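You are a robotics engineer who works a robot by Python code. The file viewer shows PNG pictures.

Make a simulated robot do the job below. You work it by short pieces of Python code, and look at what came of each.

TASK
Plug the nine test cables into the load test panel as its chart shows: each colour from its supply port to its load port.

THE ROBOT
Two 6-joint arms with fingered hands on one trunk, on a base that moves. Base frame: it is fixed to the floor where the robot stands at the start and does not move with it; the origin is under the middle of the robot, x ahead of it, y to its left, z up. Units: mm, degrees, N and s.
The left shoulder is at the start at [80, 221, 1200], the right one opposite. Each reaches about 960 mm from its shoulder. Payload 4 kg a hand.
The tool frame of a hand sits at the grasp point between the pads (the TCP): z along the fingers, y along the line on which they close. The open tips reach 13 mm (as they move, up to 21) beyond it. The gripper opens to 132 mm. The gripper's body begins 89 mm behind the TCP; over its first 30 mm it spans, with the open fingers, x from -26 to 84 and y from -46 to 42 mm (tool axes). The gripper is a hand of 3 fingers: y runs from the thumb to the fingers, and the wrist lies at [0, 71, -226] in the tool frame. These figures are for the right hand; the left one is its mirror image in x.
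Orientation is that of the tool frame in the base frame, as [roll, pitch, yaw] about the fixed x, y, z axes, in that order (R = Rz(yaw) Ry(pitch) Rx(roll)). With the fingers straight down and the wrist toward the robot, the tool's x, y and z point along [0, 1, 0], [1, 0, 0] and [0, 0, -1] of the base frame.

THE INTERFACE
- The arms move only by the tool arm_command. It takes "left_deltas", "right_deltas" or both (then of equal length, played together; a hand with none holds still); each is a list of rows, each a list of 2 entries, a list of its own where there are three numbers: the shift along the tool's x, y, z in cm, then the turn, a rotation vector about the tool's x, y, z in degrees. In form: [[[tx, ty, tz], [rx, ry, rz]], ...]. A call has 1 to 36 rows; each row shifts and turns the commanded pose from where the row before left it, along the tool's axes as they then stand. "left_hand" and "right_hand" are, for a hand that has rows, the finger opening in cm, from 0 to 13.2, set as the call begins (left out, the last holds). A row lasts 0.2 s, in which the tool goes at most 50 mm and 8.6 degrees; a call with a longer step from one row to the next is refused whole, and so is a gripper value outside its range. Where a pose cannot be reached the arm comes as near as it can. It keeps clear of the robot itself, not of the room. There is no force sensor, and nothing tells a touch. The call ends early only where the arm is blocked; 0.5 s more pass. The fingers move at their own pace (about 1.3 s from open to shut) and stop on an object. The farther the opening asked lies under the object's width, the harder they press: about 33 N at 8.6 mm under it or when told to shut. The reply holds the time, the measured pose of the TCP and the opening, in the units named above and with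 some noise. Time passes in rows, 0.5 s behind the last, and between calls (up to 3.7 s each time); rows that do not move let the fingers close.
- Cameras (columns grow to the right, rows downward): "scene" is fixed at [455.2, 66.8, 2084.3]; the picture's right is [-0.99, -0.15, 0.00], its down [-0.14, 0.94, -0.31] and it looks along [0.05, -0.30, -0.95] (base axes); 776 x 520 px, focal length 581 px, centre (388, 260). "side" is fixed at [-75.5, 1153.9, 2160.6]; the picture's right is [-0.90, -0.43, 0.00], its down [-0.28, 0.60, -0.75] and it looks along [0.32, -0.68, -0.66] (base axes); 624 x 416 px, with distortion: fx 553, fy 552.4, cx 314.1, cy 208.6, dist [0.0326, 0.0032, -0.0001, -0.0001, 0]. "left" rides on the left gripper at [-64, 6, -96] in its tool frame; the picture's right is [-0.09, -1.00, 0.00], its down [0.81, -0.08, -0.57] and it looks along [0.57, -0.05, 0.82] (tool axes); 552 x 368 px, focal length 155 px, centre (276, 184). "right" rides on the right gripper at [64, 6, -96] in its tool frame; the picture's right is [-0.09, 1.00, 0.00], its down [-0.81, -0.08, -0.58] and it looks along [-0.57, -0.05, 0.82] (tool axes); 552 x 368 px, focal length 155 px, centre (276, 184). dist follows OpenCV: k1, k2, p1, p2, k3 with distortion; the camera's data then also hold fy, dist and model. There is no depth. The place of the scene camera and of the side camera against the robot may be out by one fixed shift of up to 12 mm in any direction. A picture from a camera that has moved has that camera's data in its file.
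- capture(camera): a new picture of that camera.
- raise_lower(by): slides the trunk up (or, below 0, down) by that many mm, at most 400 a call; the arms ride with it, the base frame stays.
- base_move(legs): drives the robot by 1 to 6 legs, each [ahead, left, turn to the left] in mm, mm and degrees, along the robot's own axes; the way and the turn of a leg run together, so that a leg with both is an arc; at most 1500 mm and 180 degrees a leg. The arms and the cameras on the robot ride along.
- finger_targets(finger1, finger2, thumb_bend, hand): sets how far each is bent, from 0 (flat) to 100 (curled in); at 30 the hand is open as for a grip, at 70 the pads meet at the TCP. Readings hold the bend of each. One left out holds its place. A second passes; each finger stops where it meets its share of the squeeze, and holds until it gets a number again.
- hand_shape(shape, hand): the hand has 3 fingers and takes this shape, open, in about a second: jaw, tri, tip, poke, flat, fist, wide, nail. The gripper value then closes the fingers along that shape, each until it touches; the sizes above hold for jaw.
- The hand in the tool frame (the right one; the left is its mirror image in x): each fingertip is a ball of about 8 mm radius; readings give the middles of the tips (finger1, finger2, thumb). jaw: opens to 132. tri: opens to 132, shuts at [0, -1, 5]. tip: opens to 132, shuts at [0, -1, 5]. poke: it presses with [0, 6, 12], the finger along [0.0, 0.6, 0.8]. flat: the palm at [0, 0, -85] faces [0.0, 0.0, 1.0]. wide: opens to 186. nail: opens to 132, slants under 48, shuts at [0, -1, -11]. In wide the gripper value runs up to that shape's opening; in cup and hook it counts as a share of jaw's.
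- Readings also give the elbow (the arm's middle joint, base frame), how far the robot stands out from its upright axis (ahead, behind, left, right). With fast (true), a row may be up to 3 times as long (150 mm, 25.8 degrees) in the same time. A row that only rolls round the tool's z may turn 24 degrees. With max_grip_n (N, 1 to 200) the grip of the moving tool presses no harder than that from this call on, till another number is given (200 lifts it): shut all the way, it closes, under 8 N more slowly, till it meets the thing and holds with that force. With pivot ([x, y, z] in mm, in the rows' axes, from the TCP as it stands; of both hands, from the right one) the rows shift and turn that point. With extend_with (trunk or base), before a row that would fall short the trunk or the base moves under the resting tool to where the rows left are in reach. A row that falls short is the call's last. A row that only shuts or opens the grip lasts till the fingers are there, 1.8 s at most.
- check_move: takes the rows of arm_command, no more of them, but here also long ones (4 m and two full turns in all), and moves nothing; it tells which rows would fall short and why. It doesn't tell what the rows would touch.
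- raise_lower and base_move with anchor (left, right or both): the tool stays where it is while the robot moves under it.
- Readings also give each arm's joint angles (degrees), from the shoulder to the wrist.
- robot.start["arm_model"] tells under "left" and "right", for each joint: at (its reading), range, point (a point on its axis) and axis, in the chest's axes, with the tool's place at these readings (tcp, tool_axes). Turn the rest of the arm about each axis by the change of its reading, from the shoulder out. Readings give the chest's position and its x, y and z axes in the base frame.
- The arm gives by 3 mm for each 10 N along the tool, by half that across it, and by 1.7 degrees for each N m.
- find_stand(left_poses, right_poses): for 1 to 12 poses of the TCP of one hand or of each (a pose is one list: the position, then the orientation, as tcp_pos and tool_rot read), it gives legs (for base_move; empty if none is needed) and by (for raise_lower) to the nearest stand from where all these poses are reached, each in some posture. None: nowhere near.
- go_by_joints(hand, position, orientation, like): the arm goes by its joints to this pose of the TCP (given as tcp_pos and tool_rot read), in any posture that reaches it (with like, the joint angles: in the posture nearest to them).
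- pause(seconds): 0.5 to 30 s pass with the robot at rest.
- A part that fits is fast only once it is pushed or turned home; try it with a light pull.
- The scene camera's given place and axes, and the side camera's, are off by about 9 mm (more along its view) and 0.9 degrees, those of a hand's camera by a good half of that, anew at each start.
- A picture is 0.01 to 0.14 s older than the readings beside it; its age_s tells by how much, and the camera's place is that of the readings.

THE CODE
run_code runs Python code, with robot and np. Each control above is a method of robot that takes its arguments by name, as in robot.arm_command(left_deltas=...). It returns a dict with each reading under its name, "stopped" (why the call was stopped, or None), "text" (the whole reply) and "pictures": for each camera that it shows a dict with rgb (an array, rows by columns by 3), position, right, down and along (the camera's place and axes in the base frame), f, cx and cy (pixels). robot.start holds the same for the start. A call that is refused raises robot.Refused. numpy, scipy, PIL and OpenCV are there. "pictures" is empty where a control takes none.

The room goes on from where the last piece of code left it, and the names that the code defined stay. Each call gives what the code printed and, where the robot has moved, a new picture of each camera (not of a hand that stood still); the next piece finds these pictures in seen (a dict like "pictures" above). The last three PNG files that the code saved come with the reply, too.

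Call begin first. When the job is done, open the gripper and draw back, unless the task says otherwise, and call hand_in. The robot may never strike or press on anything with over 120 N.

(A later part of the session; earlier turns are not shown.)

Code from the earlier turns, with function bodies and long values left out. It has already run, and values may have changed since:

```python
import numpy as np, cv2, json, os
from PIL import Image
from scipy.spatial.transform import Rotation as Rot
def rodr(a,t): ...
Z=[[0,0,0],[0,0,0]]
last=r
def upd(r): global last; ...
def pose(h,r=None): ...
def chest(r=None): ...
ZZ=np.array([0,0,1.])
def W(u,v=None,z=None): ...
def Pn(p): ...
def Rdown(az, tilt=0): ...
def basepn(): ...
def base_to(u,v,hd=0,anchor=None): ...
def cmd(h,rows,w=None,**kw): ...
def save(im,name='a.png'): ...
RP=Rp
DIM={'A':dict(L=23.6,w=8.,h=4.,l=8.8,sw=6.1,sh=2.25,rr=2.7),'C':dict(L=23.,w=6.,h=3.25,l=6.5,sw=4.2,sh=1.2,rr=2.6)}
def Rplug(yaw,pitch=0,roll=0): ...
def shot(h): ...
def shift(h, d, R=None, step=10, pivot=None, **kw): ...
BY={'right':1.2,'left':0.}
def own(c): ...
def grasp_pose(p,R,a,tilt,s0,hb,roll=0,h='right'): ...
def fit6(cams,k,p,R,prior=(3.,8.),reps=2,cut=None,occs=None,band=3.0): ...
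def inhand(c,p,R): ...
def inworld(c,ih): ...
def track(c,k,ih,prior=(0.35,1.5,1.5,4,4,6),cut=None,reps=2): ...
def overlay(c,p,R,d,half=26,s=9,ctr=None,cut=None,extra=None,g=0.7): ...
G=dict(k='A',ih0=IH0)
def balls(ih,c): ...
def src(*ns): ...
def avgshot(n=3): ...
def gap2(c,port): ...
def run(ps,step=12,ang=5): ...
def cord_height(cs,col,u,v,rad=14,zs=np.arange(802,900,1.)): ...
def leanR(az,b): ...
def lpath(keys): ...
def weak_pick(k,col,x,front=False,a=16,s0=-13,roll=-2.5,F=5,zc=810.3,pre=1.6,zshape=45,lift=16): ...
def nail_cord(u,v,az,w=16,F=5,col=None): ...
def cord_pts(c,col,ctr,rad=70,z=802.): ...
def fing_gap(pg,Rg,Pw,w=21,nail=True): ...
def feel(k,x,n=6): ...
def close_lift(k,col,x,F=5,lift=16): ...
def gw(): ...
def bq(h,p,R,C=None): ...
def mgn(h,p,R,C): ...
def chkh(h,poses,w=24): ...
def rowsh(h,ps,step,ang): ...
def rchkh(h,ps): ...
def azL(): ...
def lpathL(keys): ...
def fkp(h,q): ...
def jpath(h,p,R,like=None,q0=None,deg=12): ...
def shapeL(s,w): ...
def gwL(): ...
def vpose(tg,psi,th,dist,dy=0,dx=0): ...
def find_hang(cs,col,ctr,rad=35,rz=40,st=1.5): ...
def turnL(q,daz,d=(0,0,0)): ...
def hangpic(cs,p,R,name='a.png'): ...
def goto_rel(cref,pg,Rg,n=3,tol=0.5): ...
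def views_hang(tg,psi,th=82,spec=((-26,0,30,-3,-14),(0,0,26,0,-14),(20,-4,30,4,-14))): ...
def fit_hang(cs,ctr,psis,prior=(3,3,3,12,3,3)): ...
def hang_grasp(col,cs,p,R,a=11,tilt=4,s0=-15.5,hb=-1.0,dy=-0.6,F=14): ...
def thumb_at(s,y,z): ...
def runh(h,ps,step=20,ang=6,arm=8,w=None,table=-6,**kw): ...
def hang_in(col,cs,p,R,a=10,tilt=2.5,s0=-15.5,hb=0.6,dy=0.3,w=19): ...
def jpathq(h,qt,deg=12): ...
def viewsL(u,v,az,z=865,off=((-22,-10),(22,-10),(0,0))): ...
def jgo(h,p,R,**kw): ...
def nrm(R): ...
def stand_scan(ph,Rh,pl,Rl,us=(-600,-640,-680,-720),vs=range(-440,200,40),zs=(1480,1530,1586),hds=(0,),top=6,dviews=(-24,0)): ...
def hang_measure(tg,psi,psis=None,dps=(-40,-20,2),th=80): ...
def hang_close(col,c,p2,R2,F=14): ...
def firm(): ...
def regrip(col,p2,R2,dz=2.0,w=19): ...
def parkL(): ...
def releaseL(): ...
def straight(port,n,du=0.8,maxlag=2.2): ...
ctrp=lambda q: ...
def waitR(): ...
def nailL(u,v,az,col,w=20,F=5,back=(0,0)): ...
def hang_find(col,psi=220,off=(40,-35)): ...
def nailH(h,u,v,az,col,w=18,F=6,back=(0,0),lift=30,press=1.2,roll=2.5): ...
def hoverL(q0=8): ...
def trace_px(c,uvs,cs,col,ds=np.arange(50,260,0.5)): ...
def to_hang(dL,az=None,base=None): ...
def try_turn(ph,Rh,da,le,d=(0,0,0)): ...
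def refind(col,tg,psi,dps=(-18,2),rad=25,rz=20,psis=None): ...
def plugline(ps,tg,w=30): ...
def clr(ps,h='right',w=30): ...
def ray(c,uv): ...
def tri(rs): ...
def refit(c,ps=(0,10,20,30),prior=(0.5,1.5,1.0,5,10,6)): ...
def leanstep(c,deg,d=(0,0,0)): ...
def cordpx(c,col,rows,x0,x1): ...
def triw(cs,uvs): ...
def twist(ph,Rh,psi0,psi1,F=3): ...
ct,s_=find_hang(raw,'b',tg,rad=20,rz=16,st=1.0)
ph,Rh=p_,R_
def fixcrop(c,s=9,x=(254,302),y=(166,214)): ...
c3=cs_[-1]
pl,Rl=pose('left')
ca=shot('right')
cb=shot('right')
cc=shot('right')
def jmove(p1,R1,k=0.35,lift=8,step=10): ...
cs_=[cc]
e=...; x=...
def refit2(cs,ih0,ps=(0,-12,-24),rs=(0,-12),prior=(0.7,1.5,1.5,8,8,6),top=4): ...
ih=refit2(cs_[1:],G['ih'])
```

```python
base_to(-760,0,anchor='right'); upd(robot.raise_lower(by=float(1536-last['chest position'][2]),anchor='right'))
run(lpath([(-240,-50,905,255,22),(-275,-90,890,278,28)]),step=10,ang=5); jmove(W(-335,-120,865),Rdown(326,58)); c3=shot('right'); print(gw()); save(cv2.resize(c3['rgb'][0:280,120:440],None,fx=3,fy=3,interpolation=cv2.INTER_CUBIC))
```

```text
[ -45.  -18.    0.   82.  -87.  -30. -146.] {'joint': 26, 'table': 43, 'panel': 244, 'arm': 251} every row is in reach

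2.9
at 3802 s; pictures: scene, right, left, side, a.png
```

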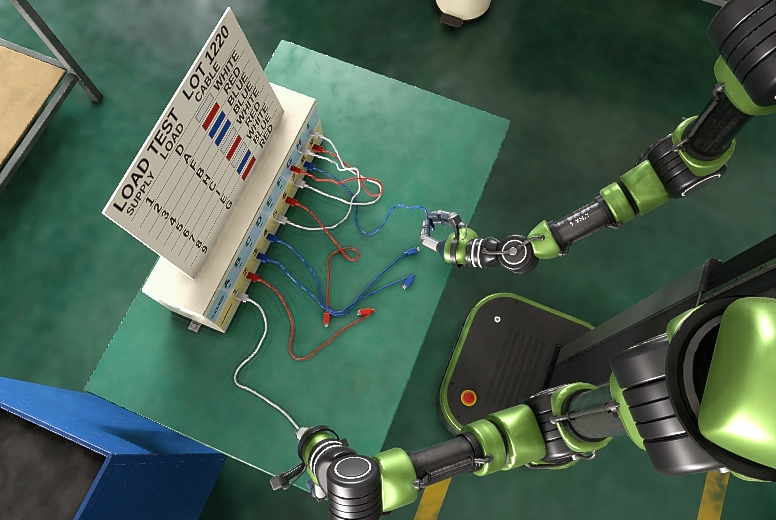

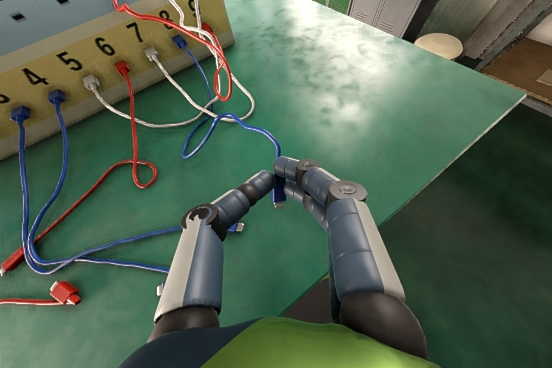

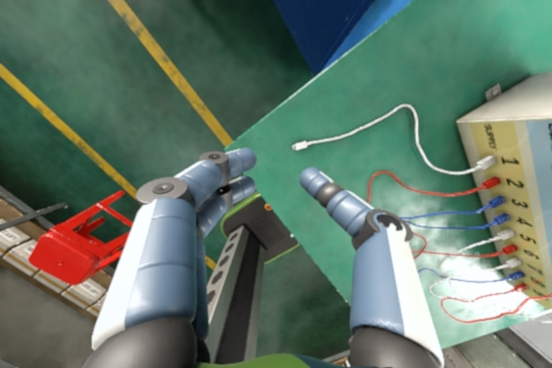

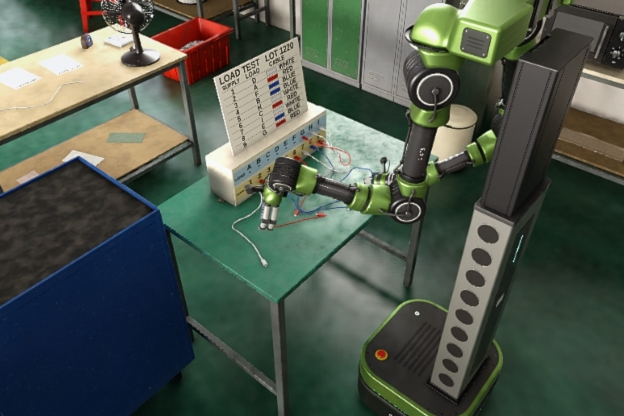

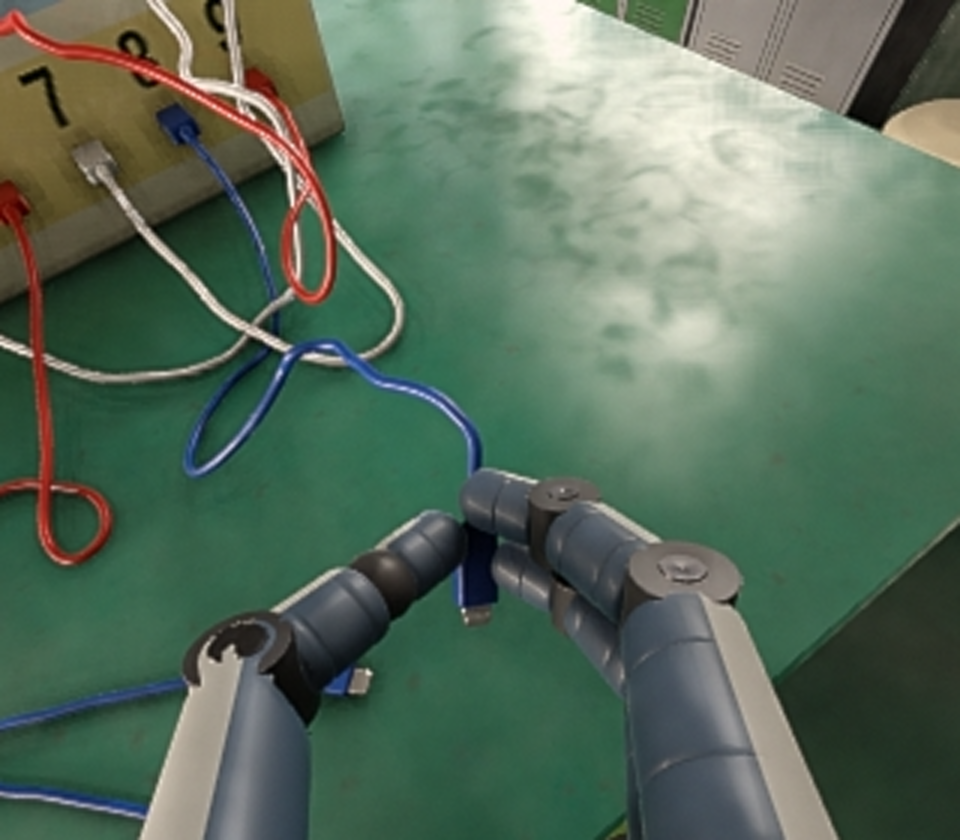

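```python
def left_views(pts,az=195,w=40):
    pL=W(np.array(pts[0])+[5,0,45]); ps,qt=jpath('left',pL,Rdown(az)); runh('left',ps,step=35,ang=7.5,w=w); cs=[]
    for P_ in pts: runh('left',[(W(P_),Rdown(az))],step=20); cs.append(shot('left'))
    save(np.hstack([cv2.resize(q['rgb'][60:290,170:390],None,fx=2,fy=2,interpolation=cv2.INTER_CUBIC) for q in cs])); return cs
csL=left_views([(-262,-95,915),(-250,-150,915),(-268,-125,900)],az=190)
```

```text
at 3810 s; pictures: scene, left, side, a.png
```

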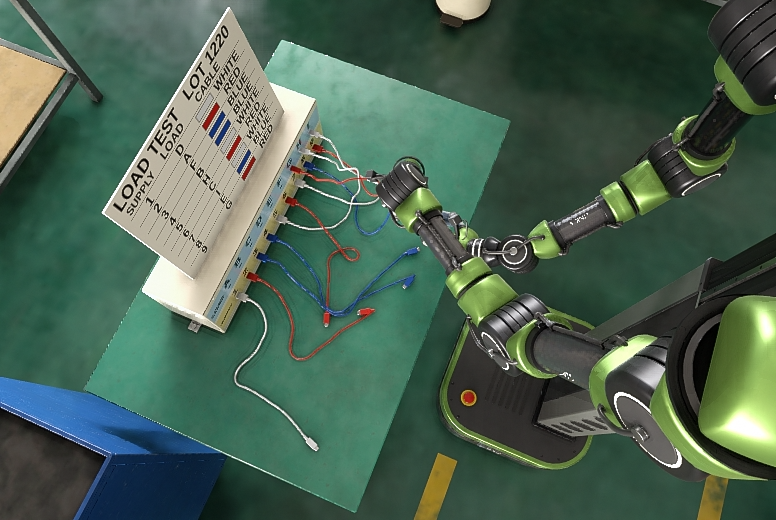

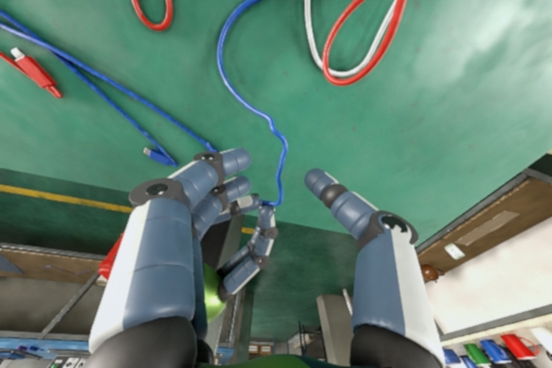

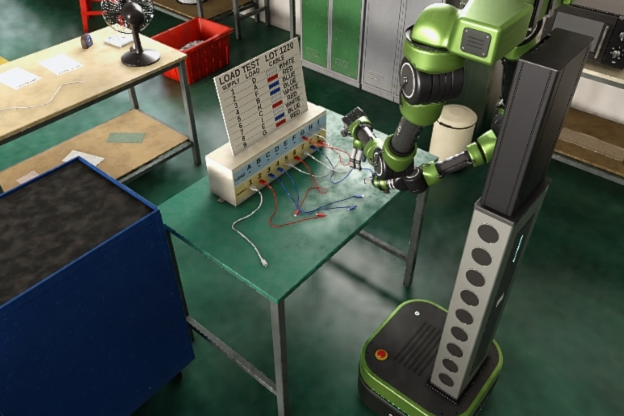

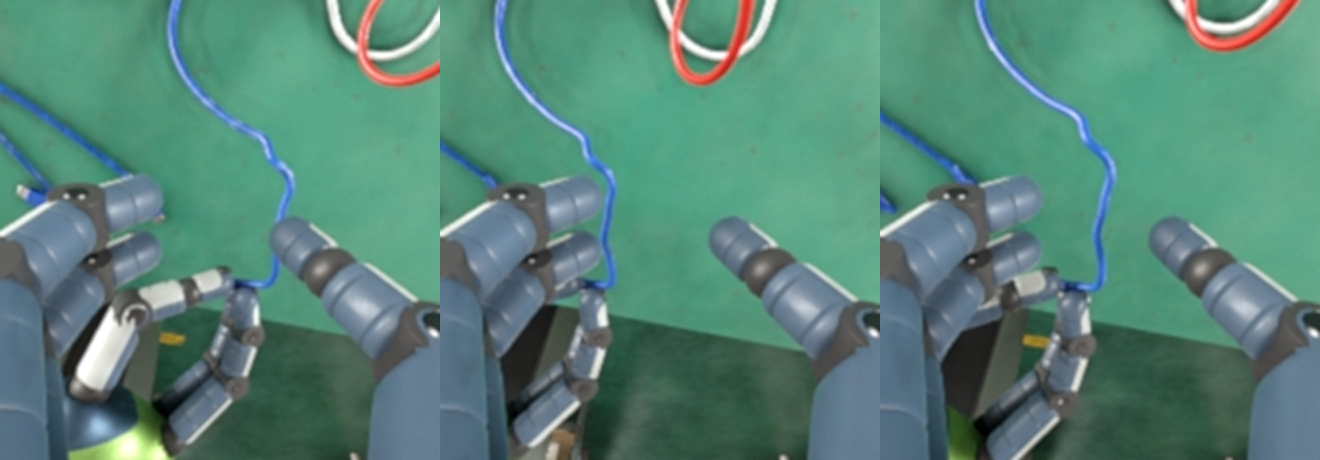

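```python
uvs=cordpx(csL[2],'b',(198,188,178,168,158,148,138,128,118),262,295); Pc=trace_px(csL[2],uvs,csL[:2]+[c3],'b')
```

```text
(280.1, 198) [-302.8 -140.3  875. ] 1.24 3
(279.9, 188) [-289.7 -136.1  876.8] 0.9 2
(277.9, 178) [-280.3 -131.4  875.5] 1.02 2
(279.9, 168) [-272.  -130.9  871.8] 1.22 2
(282.0, 158) [-263.  -130.1  870. ] 1.75 3
(284.8, 148) [-254.2 -129.9  868.5] 1.75 3
(281.8, 138) [-246.8 -125.   868.4] 0.95 3
(273.3, 128) [-242.1 -116.5  864.5] 1.19 3
(270.4, 118) [-236.8 -112.5  857.9] 0.69 3
at 3810 s; pictures: none, as the robot has not moved
```

```python
def left_take(P_,az,tilt=0,arm=2,F=4):
    RL=Rdown(az,tilt); tgt=W(P_); runh('left',[(tgt-RL[:,2]*22,RL)],step=12,w=24,arm=arm); runh('left',[(tgt,RL)],step=8,arm=arm); ca=shot('left'); cmd('left',[Z,Z],w=0,max_grip_n=F); cb=shot('left'); print(last['left_fingertips']); return ca,cb
ca,cb=left_take((-263,-130,869),188,5); cr=shot('right')
save(np.hstack([cv2.resize(q['rgb'][80:270,190:360],None,fx=2.6,fy=2.6,interpolation=cv2.INTER_CUBIC) for q in (ca,cb,cr)]))
```

```text
[[-12.0, 6.5, 5.7], [11.8, 5.3, 6.4], [-0.4, -4.3, 5.0]]
at 3814 s; pictures: scene, left, side, a.png
```

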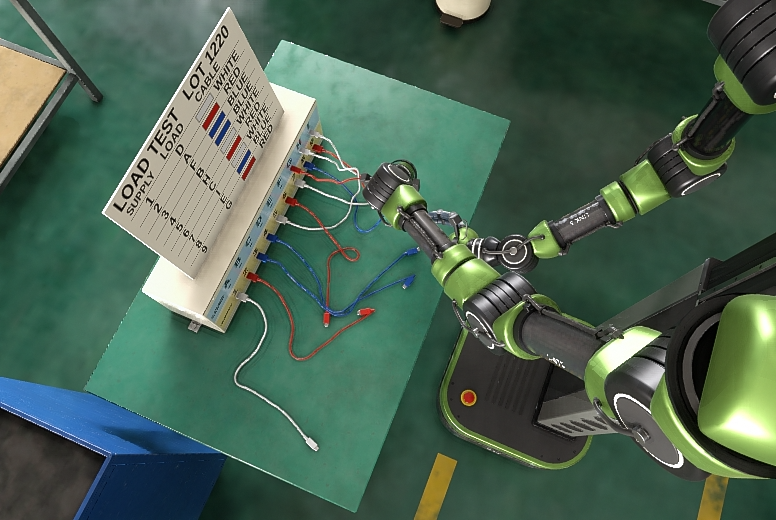

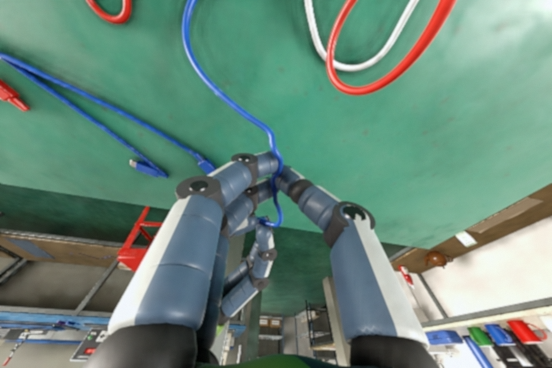

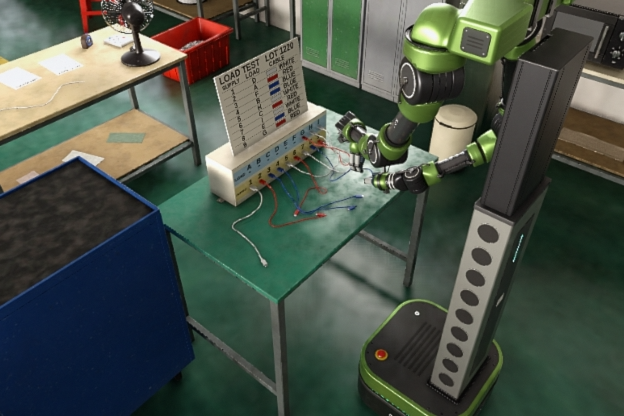

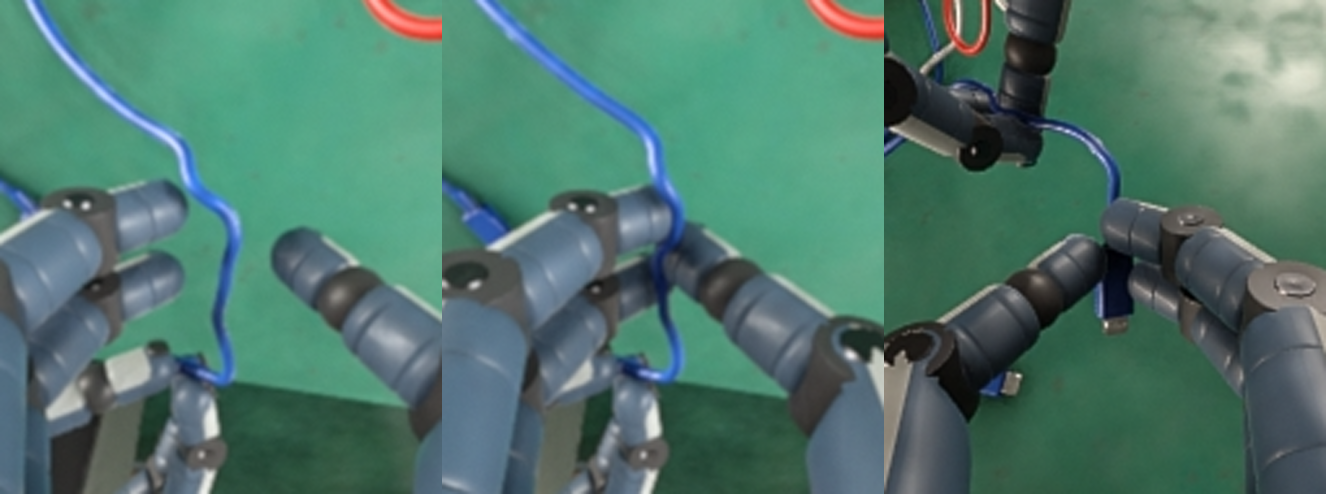

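```python
cmd('left',[Z],w=18,max_grip_n=30); shift('left',ZZ*5.5); ca=shot('left'); cmd('left',[Z,Z],w=0,max_grip_n=4); cb=shot('left'); print(last['left_fingertips']); cr=shot('right')
save(np.hstack([cv2.resize(q['rgb'][80:270,190:360],None,fx=2.6,fy=2.6,interpolation=cv2.INTER_CUBIC) for q in (ca,cb,cr)]))
```

```text
[[-12.5, 3.9, 5.5], [12.2, 4.6, 6.2], [1.0, -6.5, 4.6]]
at 3817 s; pictures: scene, left, side, a.png
```

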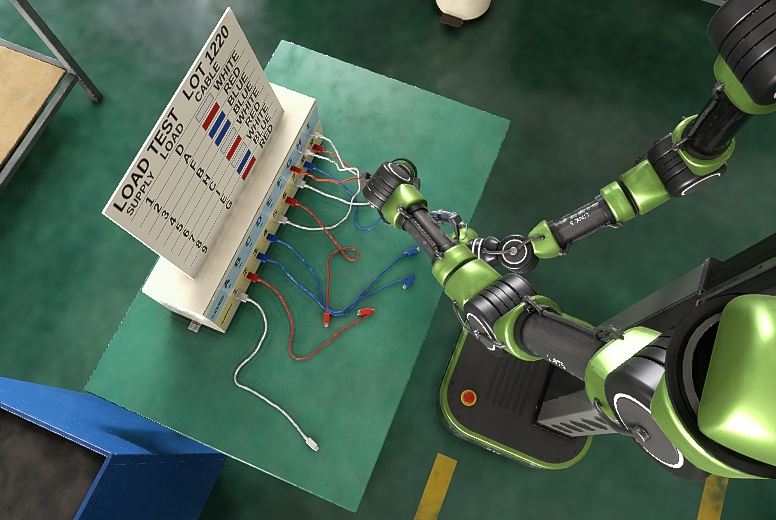

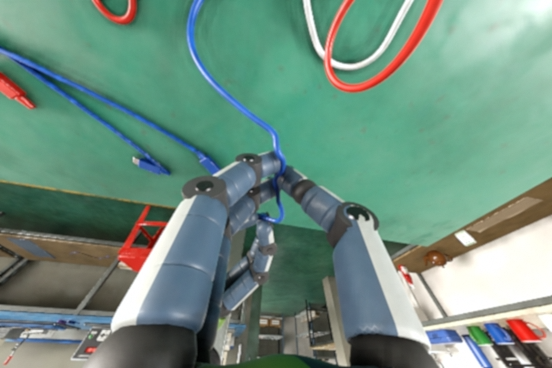

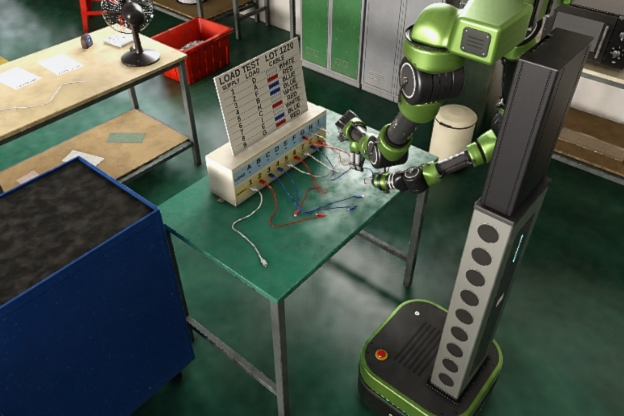

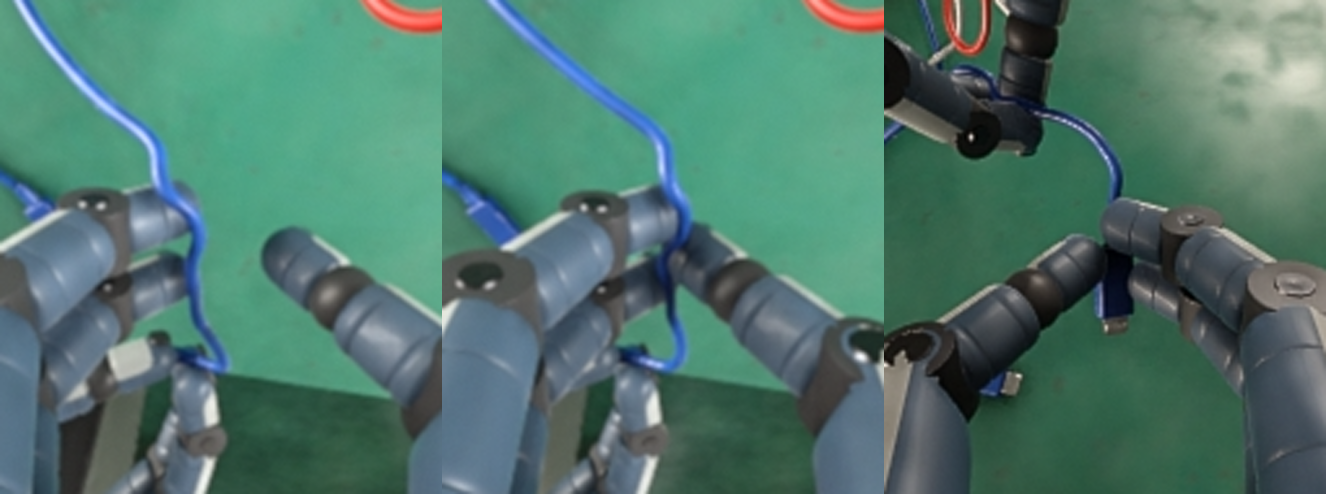

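```python
cmd('right',[Z,Z],w=34,max_grip_n=30); c1=shot('right'); pr,Rr=pose('right'); runh('right',[(pr-Rr[:,2]*40+ZZ*5,Rr)],step=10,arm=2); c2=shot('right')
runh('left',[(W(-255,-125,955),Rdown(180))],step=8,arm=2); upd(robot.pause(seconds=3)); cl=shot('left'); tg=W(-300,-130,905); jmove(*vpose(tg,150,82,75,0,-15),step=20); c3=shot('right')
save(np.hstack([cv2.resize(q['rgb'][30:250,190:360],None,fx=2,fy=2,interpolation=cv2.INTER_CUBIC) for q in (c1,c2,c3,cl)]))
```

```text
[ -64.  -18.    0.   79.  -94.  -50. -156.] {'joint': 16, 'table': 72, 'panel': 341, 'arm': 83} every row is in reach
at 3829 s; pictures: scene, right, left, side, a.png
```

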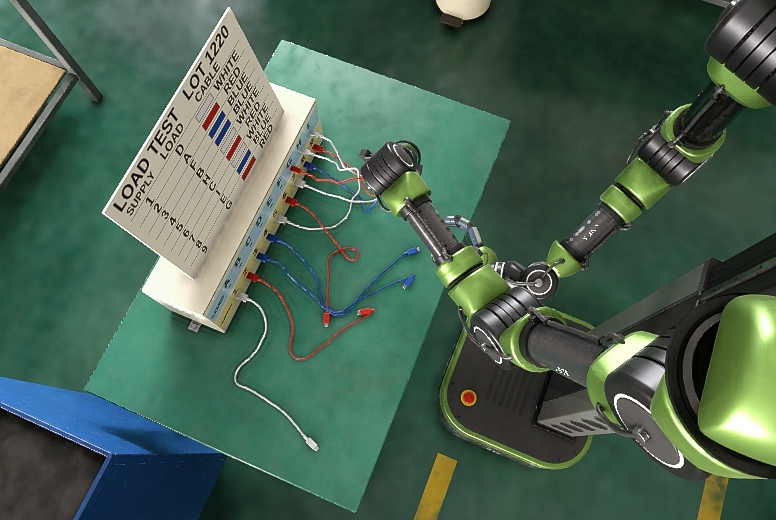

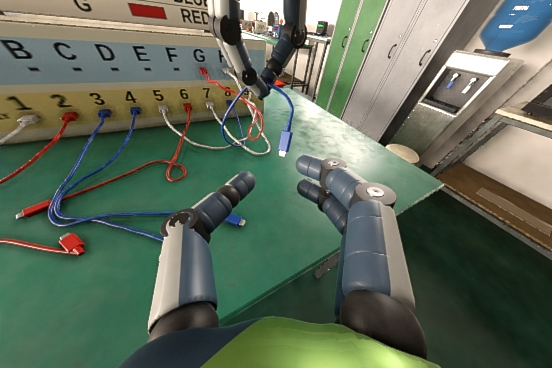

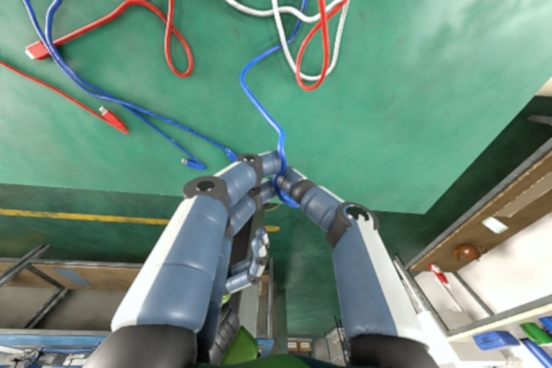

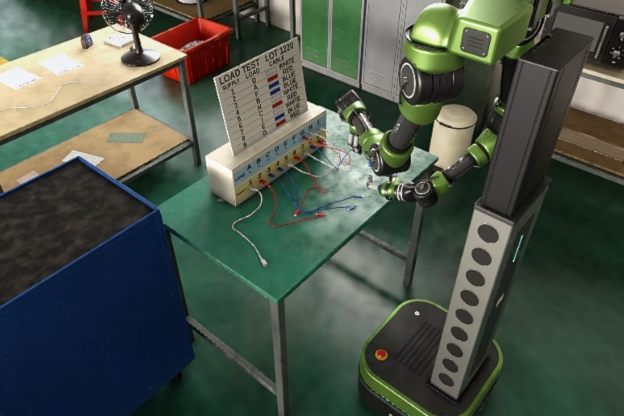

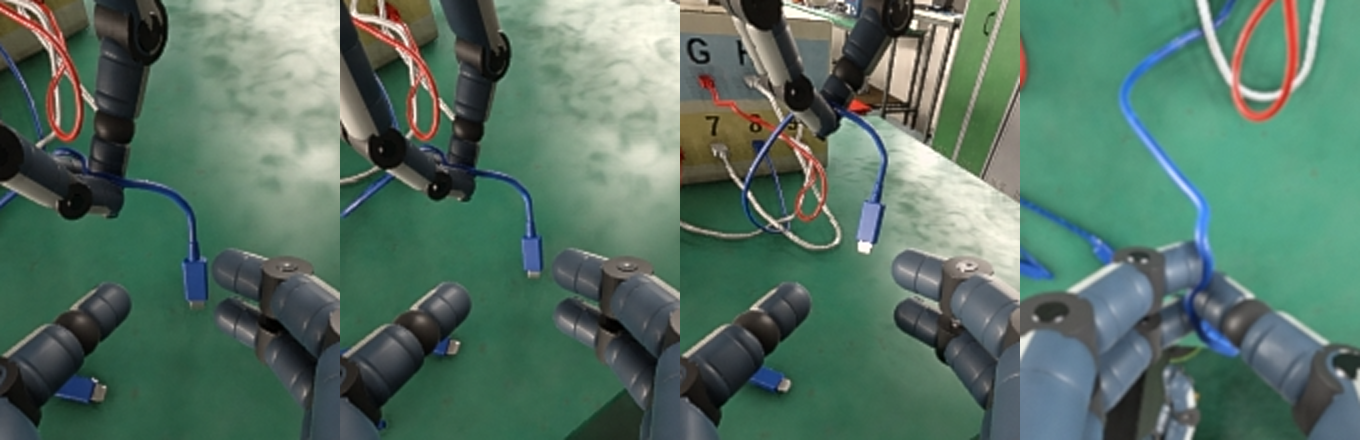

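```python
cmd('right',[Z],w=30); cs=[c3]
for psi,th in ((166,70),(134,70)):
    jmove(*vpose(tg,psi,th,70,0,-15),step=20,lift=0); cs.append(avgshot(2))
ct,s_=find_hang(cs,'b',tg,rad=36,rz=30); print(Pn(ct),s_)
def fit_any(cs,ctr,psis,pitches=(-89,-65,-40),prior=(5,5,5,20,15,15)):
    best=[]; oc=[own(q) for q in cs]
    for psi in psis:
      for pt in pitches:
        R=Rplug(psi,pt); p,R,x,e=fit6(cs,'C',ctr+R@[12,0,0],R,prior=prior,occs=oc,reps=2); best.append((e,p,R))
    best.sort(key=lambda t:t[0])
    for e,p,R in best[:3]: print('%.3f'%e,Pn(p).round(1),'axis',(R[:,0]@RP).round(2),'normal',(R[:,2]@RP).round(2),'%.0f'%nrm(R))
    return best[0][1:]
ph,Rh=fit_any(cs,ct,(125,150)); hangpic(cs,ph,Rh,'b.png')
```

```text
Traceback (most recent call last):
  File "code498", line 3, in <module>
    jmove(*vpose(tg,psi,th,70,0,-15),step=20,lift=0); cs.append(avgshot(2))
    ~~~~~^^^^^^^^^^^^^^^^^^^^^^^^^^^^^^^^^^^^^^^^^^^
  File "code490", line 2, in jmove
    p0=pose('right')[0]; ps,qt=jpath('right',p1,R1); n=len(ps)
                               ~~~~~^^^^^^^^^^^^^^^
  File "code351", line 6, in jpath
    assert o,'no ik'; qt=min(o,key=lambda q:np.abs(q-(qn if like is None else like)).sum()); n=max(2,int(np.abs(qt-qn).max()/deg))
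           ^
AssertionError: no ik
at 3830 s; pictures: scene, right, side
```

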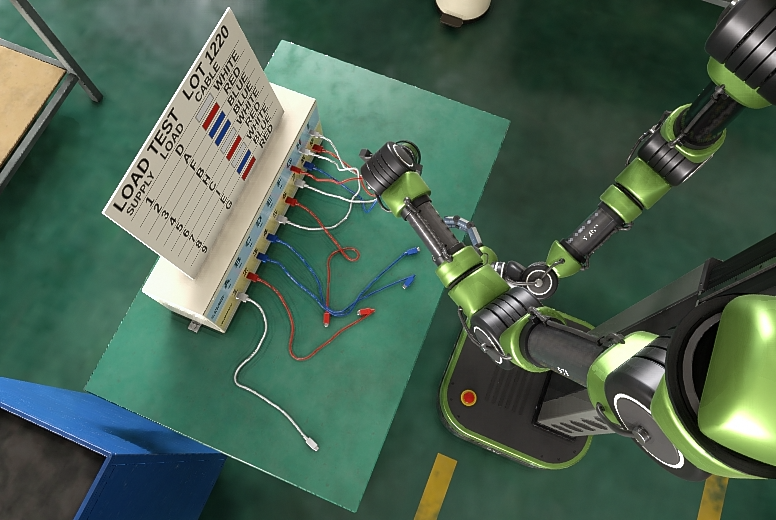

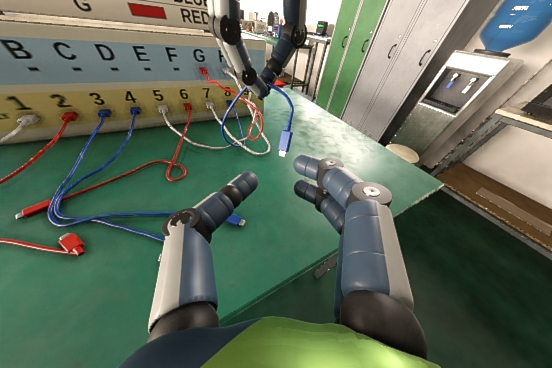

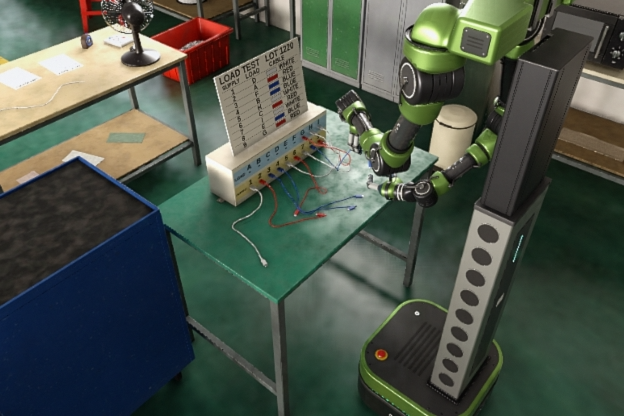

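```python
cs=[c3]
for psi,th in ((162,84),(132,78)):
    runh('right',[vpose(tg,psi,th,62,0,-15)],step=20); cs.append(avgshot(2))
ct,s_=find_hang(cs,'b',tg,rad=36,rz=30); print(Pn(ct),s_)
def fit_any(cs,ctr,psis,pitches=(-89,-65,-40),prior=(5,5,5,20,15,15)):
    best=[]; oc=[own(q) for q in cs]
    for psi in psis:
      for pt in pitches:
        R=Rplug(psi,pt); p,R,x,e=fit6(cs,'C',ctr+R@[12,0,0],R,prior=prior,occs=oc,reps=2); best.append((e,p,R))
    best.sort(key=lambda t:t[0])
    for e,p,R in best[:3]: print('%.3f'%e,Pn(p).round(1),'axis',(R[:,0]@RP).round(2),'normal',(R[:,2]@RP).round(2),'%.0f'%nrm(R))
    return best[0][1:]
ph,Rh=fit_any(cs,ct,(125,150)); hangpic(cs,ph,Rh,'b.png')
```

```text
[-303.  -143.5  905. ] 0.21077659728554712
0.657 [-309.8 -133.4  897. ] axis [-0.31  0.3  -0.9 ] normal [-0.45  0.79  0.42] 120
0.661 [-309.7 -133.6  896.9] axis [-0.31  0.3  -0.9 ] normal [-0.43  0.8   0.41] 119
0.663 [-309.9 -133.3  897.1] axis [-0.32  0.31 -0.9 ] normal [-0.45  0.79  0.43] 119
at 3833 s; pictures: scene, right, side, b.png
```

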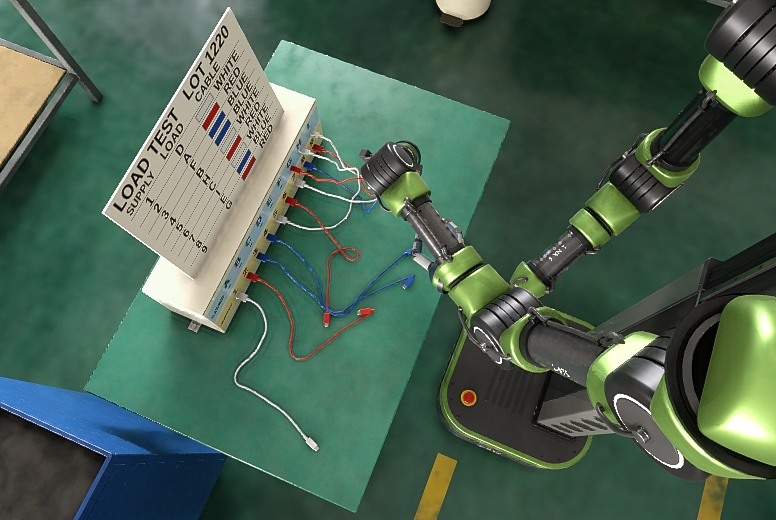

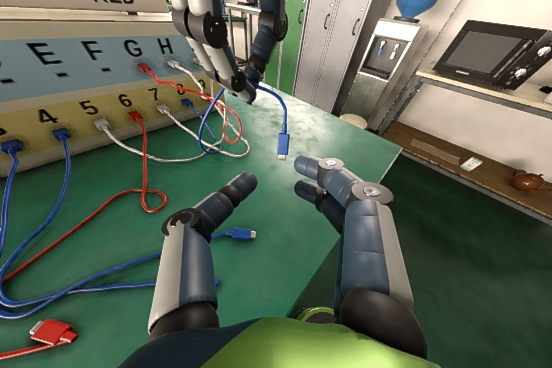

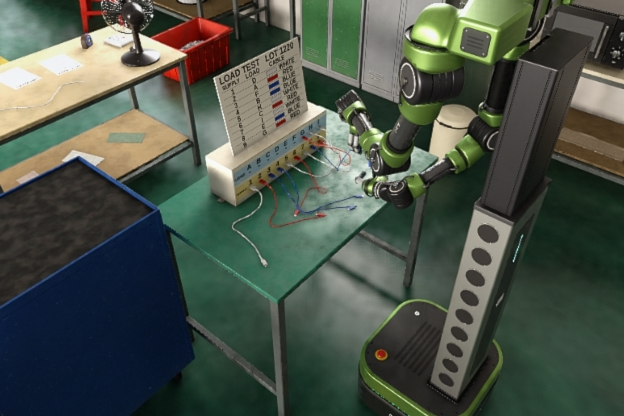

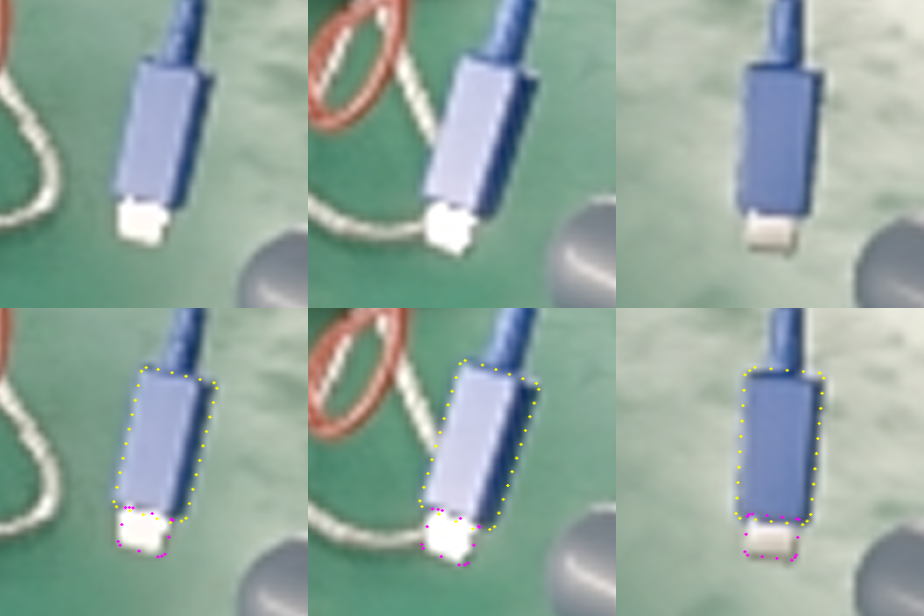

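```python
def hpose(p,R,a=5,tilt=0,s0=-10.5,hb=1.2,dy=0.6): return grasp_pose(p+R@[0,dy,0],R,a,tilt,s0,hb)
pg,Rg=hpose(ph,Rh); ps=[(pg-Rg[:,2]*35,Rg),(pg,Rg)]; print(mgn('right',pg,Rg,chest()),chkh('right',ps),rchkh('right',ps)[:100])
for nm,t in (('f1',[12,13,6]),('f2',[-12,14,6]),('th',[0,-13,4])): print(nm,Rh.T@(pg+Rg@t-ph))
print(BY)
```

```text
(5, array([ -45.93,   -5.98,    0.  ,   78.18,  -69.63,  -57.16, -167.12])) {'joint': 4, 'table': 96, 'panel': 271, 'arm': 22} every row is in reach
right fingertips at the last pose, as now bent (base frame): [[425.0, -476.0, 
f1 [-29.46  10.79  -0.3 ]
f2 [-5.64 13.87 -0.3 ]
th [-15.24 -14.07   1.7 ]
{'right': 1.2, 'left': 0.0}
at 3833 s; pictures: scene, side
```

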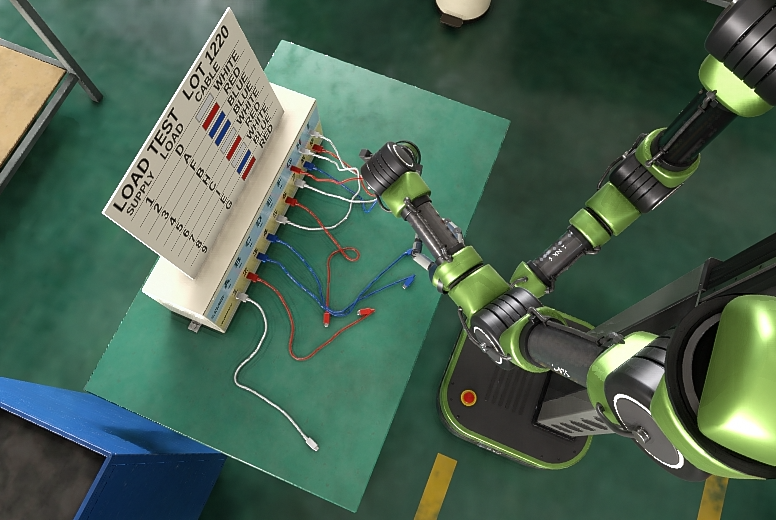

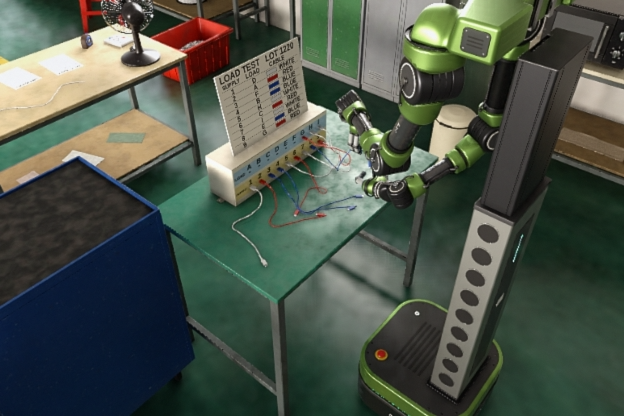

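```python
upd(robot.raise_lower(by=45,anchor='both')); tg=ph-Rh@[12,0,0]; pg,Rg=hpose(ph,Rh,a=3,s0=-9.8); print(mgn('right',pg,Rg,chest()))
def orbit(pg,Rg,tg,ax,deg,back=30,dx=-12):
    T=rodr(ax,np.radians(deg)); return tg+T@(pg-Rg[:,2]*back+Rg[:,0]*dx-tg),T@Rg
ex=[orbit(pg,Rg,tg,ZZ,38),orbit(pg,Rg,tg,ZZ,18),orbit(pg,Rg,tg,ZZ,-2)]; o=chkh('right',ex); t_=rchkh('right',ex); print(o,t_[:60],[mgn('right',*e_,chest())[0] for e_ in ex])
if o['joint']>2 and 'every row' in t_:
    raw=[]
    for e_ in ex: runh('right',[e_]); raw.append(avgshot(3))
    p_,R_,x,e=fit6(raw,'C',ph,Rh,prior=(4,4,4,10,10,10),occs=[own(q) for q in raw],reps=2); print(Pn(p_),R_[:,0]@RP,nrm(R_),x,e); hangpic(raw,p_,R_,'b.png')
```

```text
(16, array([ -46.3 ,   -2.72,    0.  ,   66.98,  -76.08,  -55.57, -155.55]))
{'joint': 13, 'table': 97, 'panel': 286, 'arm': 41} every row is in reach
right fingertips at the last pose, as  [18, 13, 18]
[-309.06 -134.18  896.3 ] [-0.32  0.3  -0.9 ] 116.6483422345865 [ 0.15 -0.35 -1.24  2.7  -0.2   0.43] 0.7604286269792163
at 3839 s; pictures: scene, right, side, b.png
```

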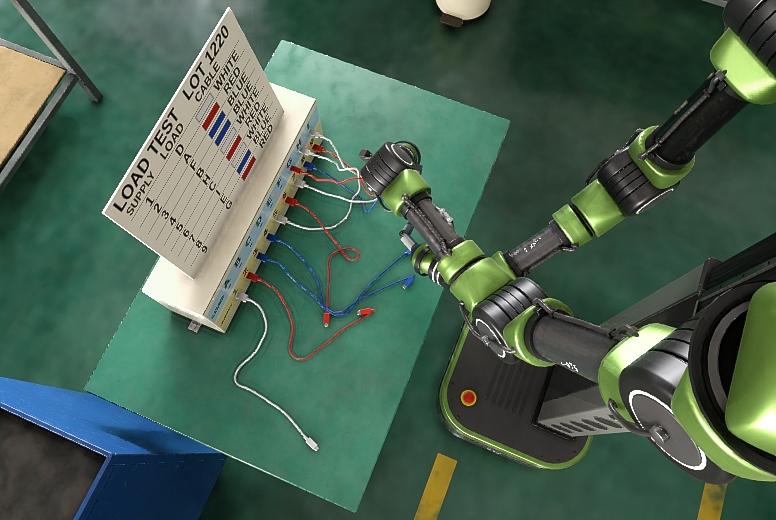

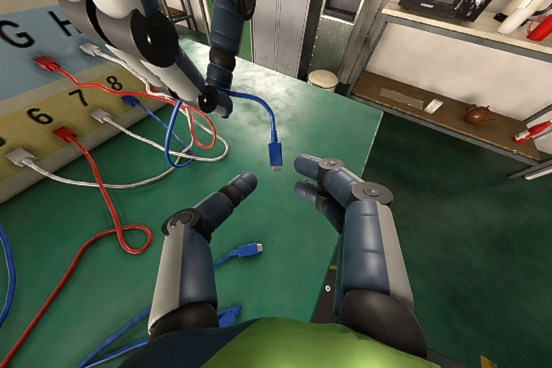

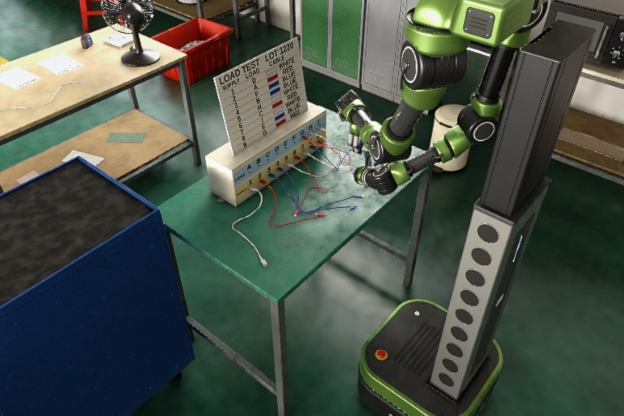

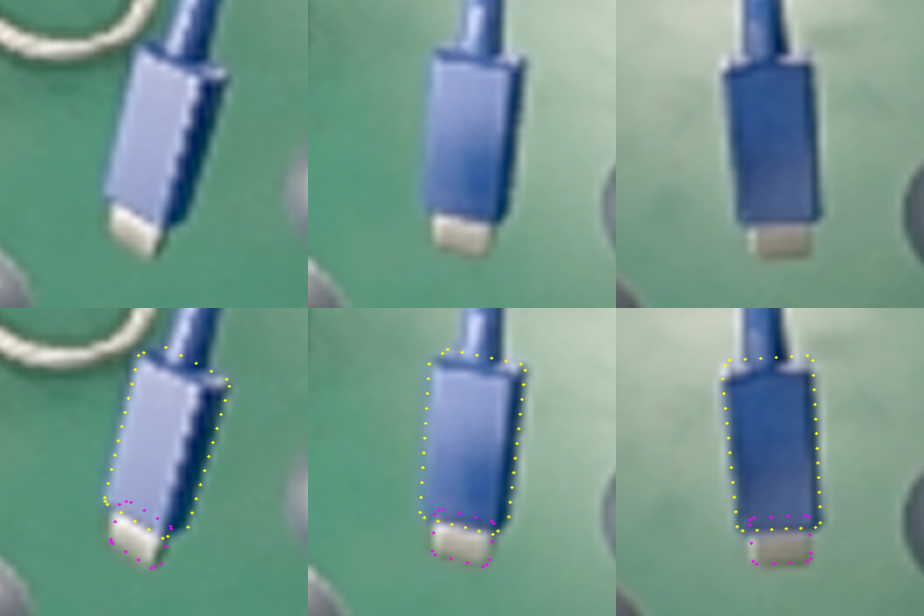

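```python
ph,Rh=p_,R_; c,p2,R2=hang_in('b',raw+cs,ph,Rh,a=3,tilt=0,s0=-9.8,hb=1.2,dy=0.6)
```

```text
refit [-0.11  0.22  0.7  -1.41 -0.03 -0.21] 0.74
err [ 0.15 -1.55  0.22 -0.12 -0.1   0.04] moved [-0.68  0.87  0.31  0.21 -0.62  0.47] 0.65 balls [-28.97  16.5   -0.14  -4.6   17.57  -0.58 -14.87 -17.21   0.11]
at 3844 s; pictures: scene, right, side, a.png
```

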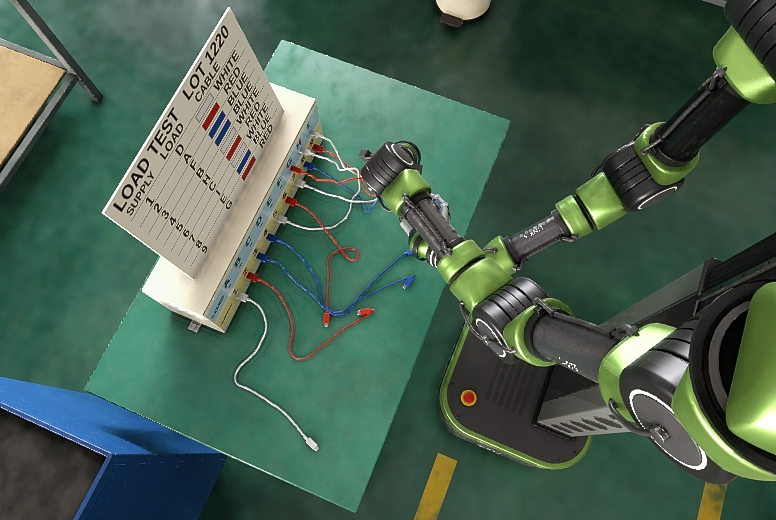

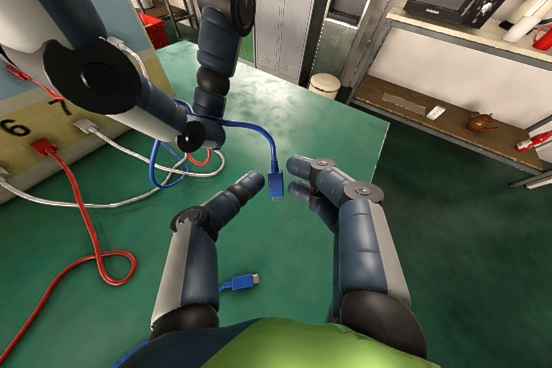

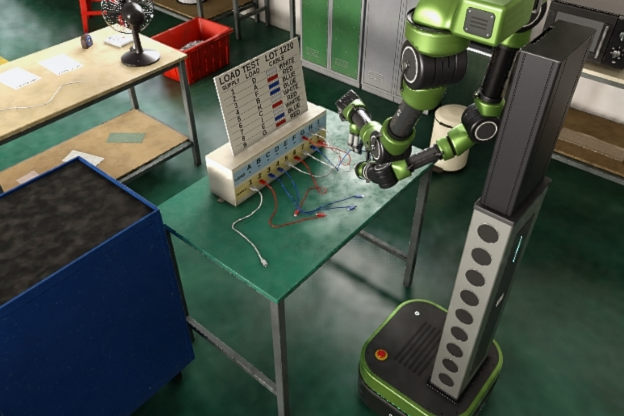

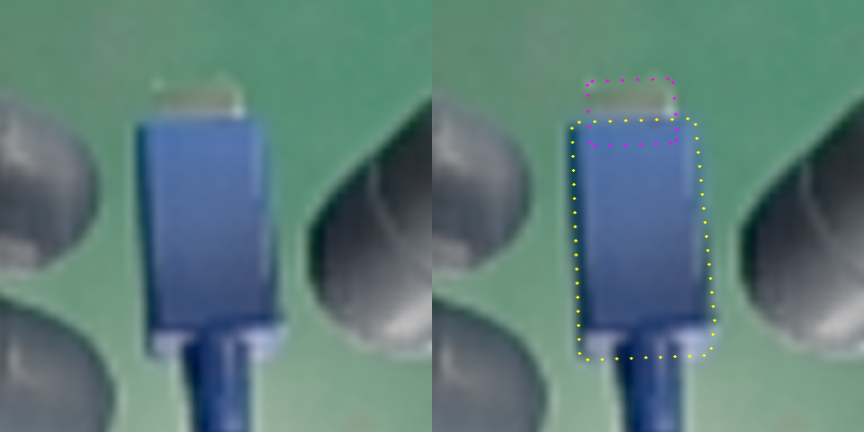

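```python
shift('right',R2@[0.5,0,1.3]); c=avgshot(3); p2,R2,x,e=fit6([c],'C',p2,R2,prior=(0.7,1.5,0.7,2,2,2),occs=[own(c)],reps=1); print(balls(inhand(c,p2,R2),c).ravel()); hang_close('b',c,p2,R2); im1=np.array(Image.open('a.png')); firm(); save(np.vstack([im1,np.array(Image.open('a.png'))]))
```

```text
[-28.56  15.94   1.32  -4.19  16.9    0.54 -14.39 -18.21   2.22]
w 7.4 6.4 fit [ 0.43 -0.17  0.45 -1.85  1.93 -3.43] 0.85 balls [-28.53   8.44  -0.03  -5.59  12.13   0.49 -14.65 -12.88  -0.21] tips [ 11.6  10.9   4.8 -11.6  12.3   4.5  -0.1 -11.7   4.7]
6.4 6.4 [-0.07  0.28  0.28 -2.69 -0.77 -0.58] 0.93 [-29.13   8.74   0.07  -5.39  11.48  -0.52 -14.45 -13.17  -1.05]
at 3850 s; pictures: scene, right, side, a.png
```

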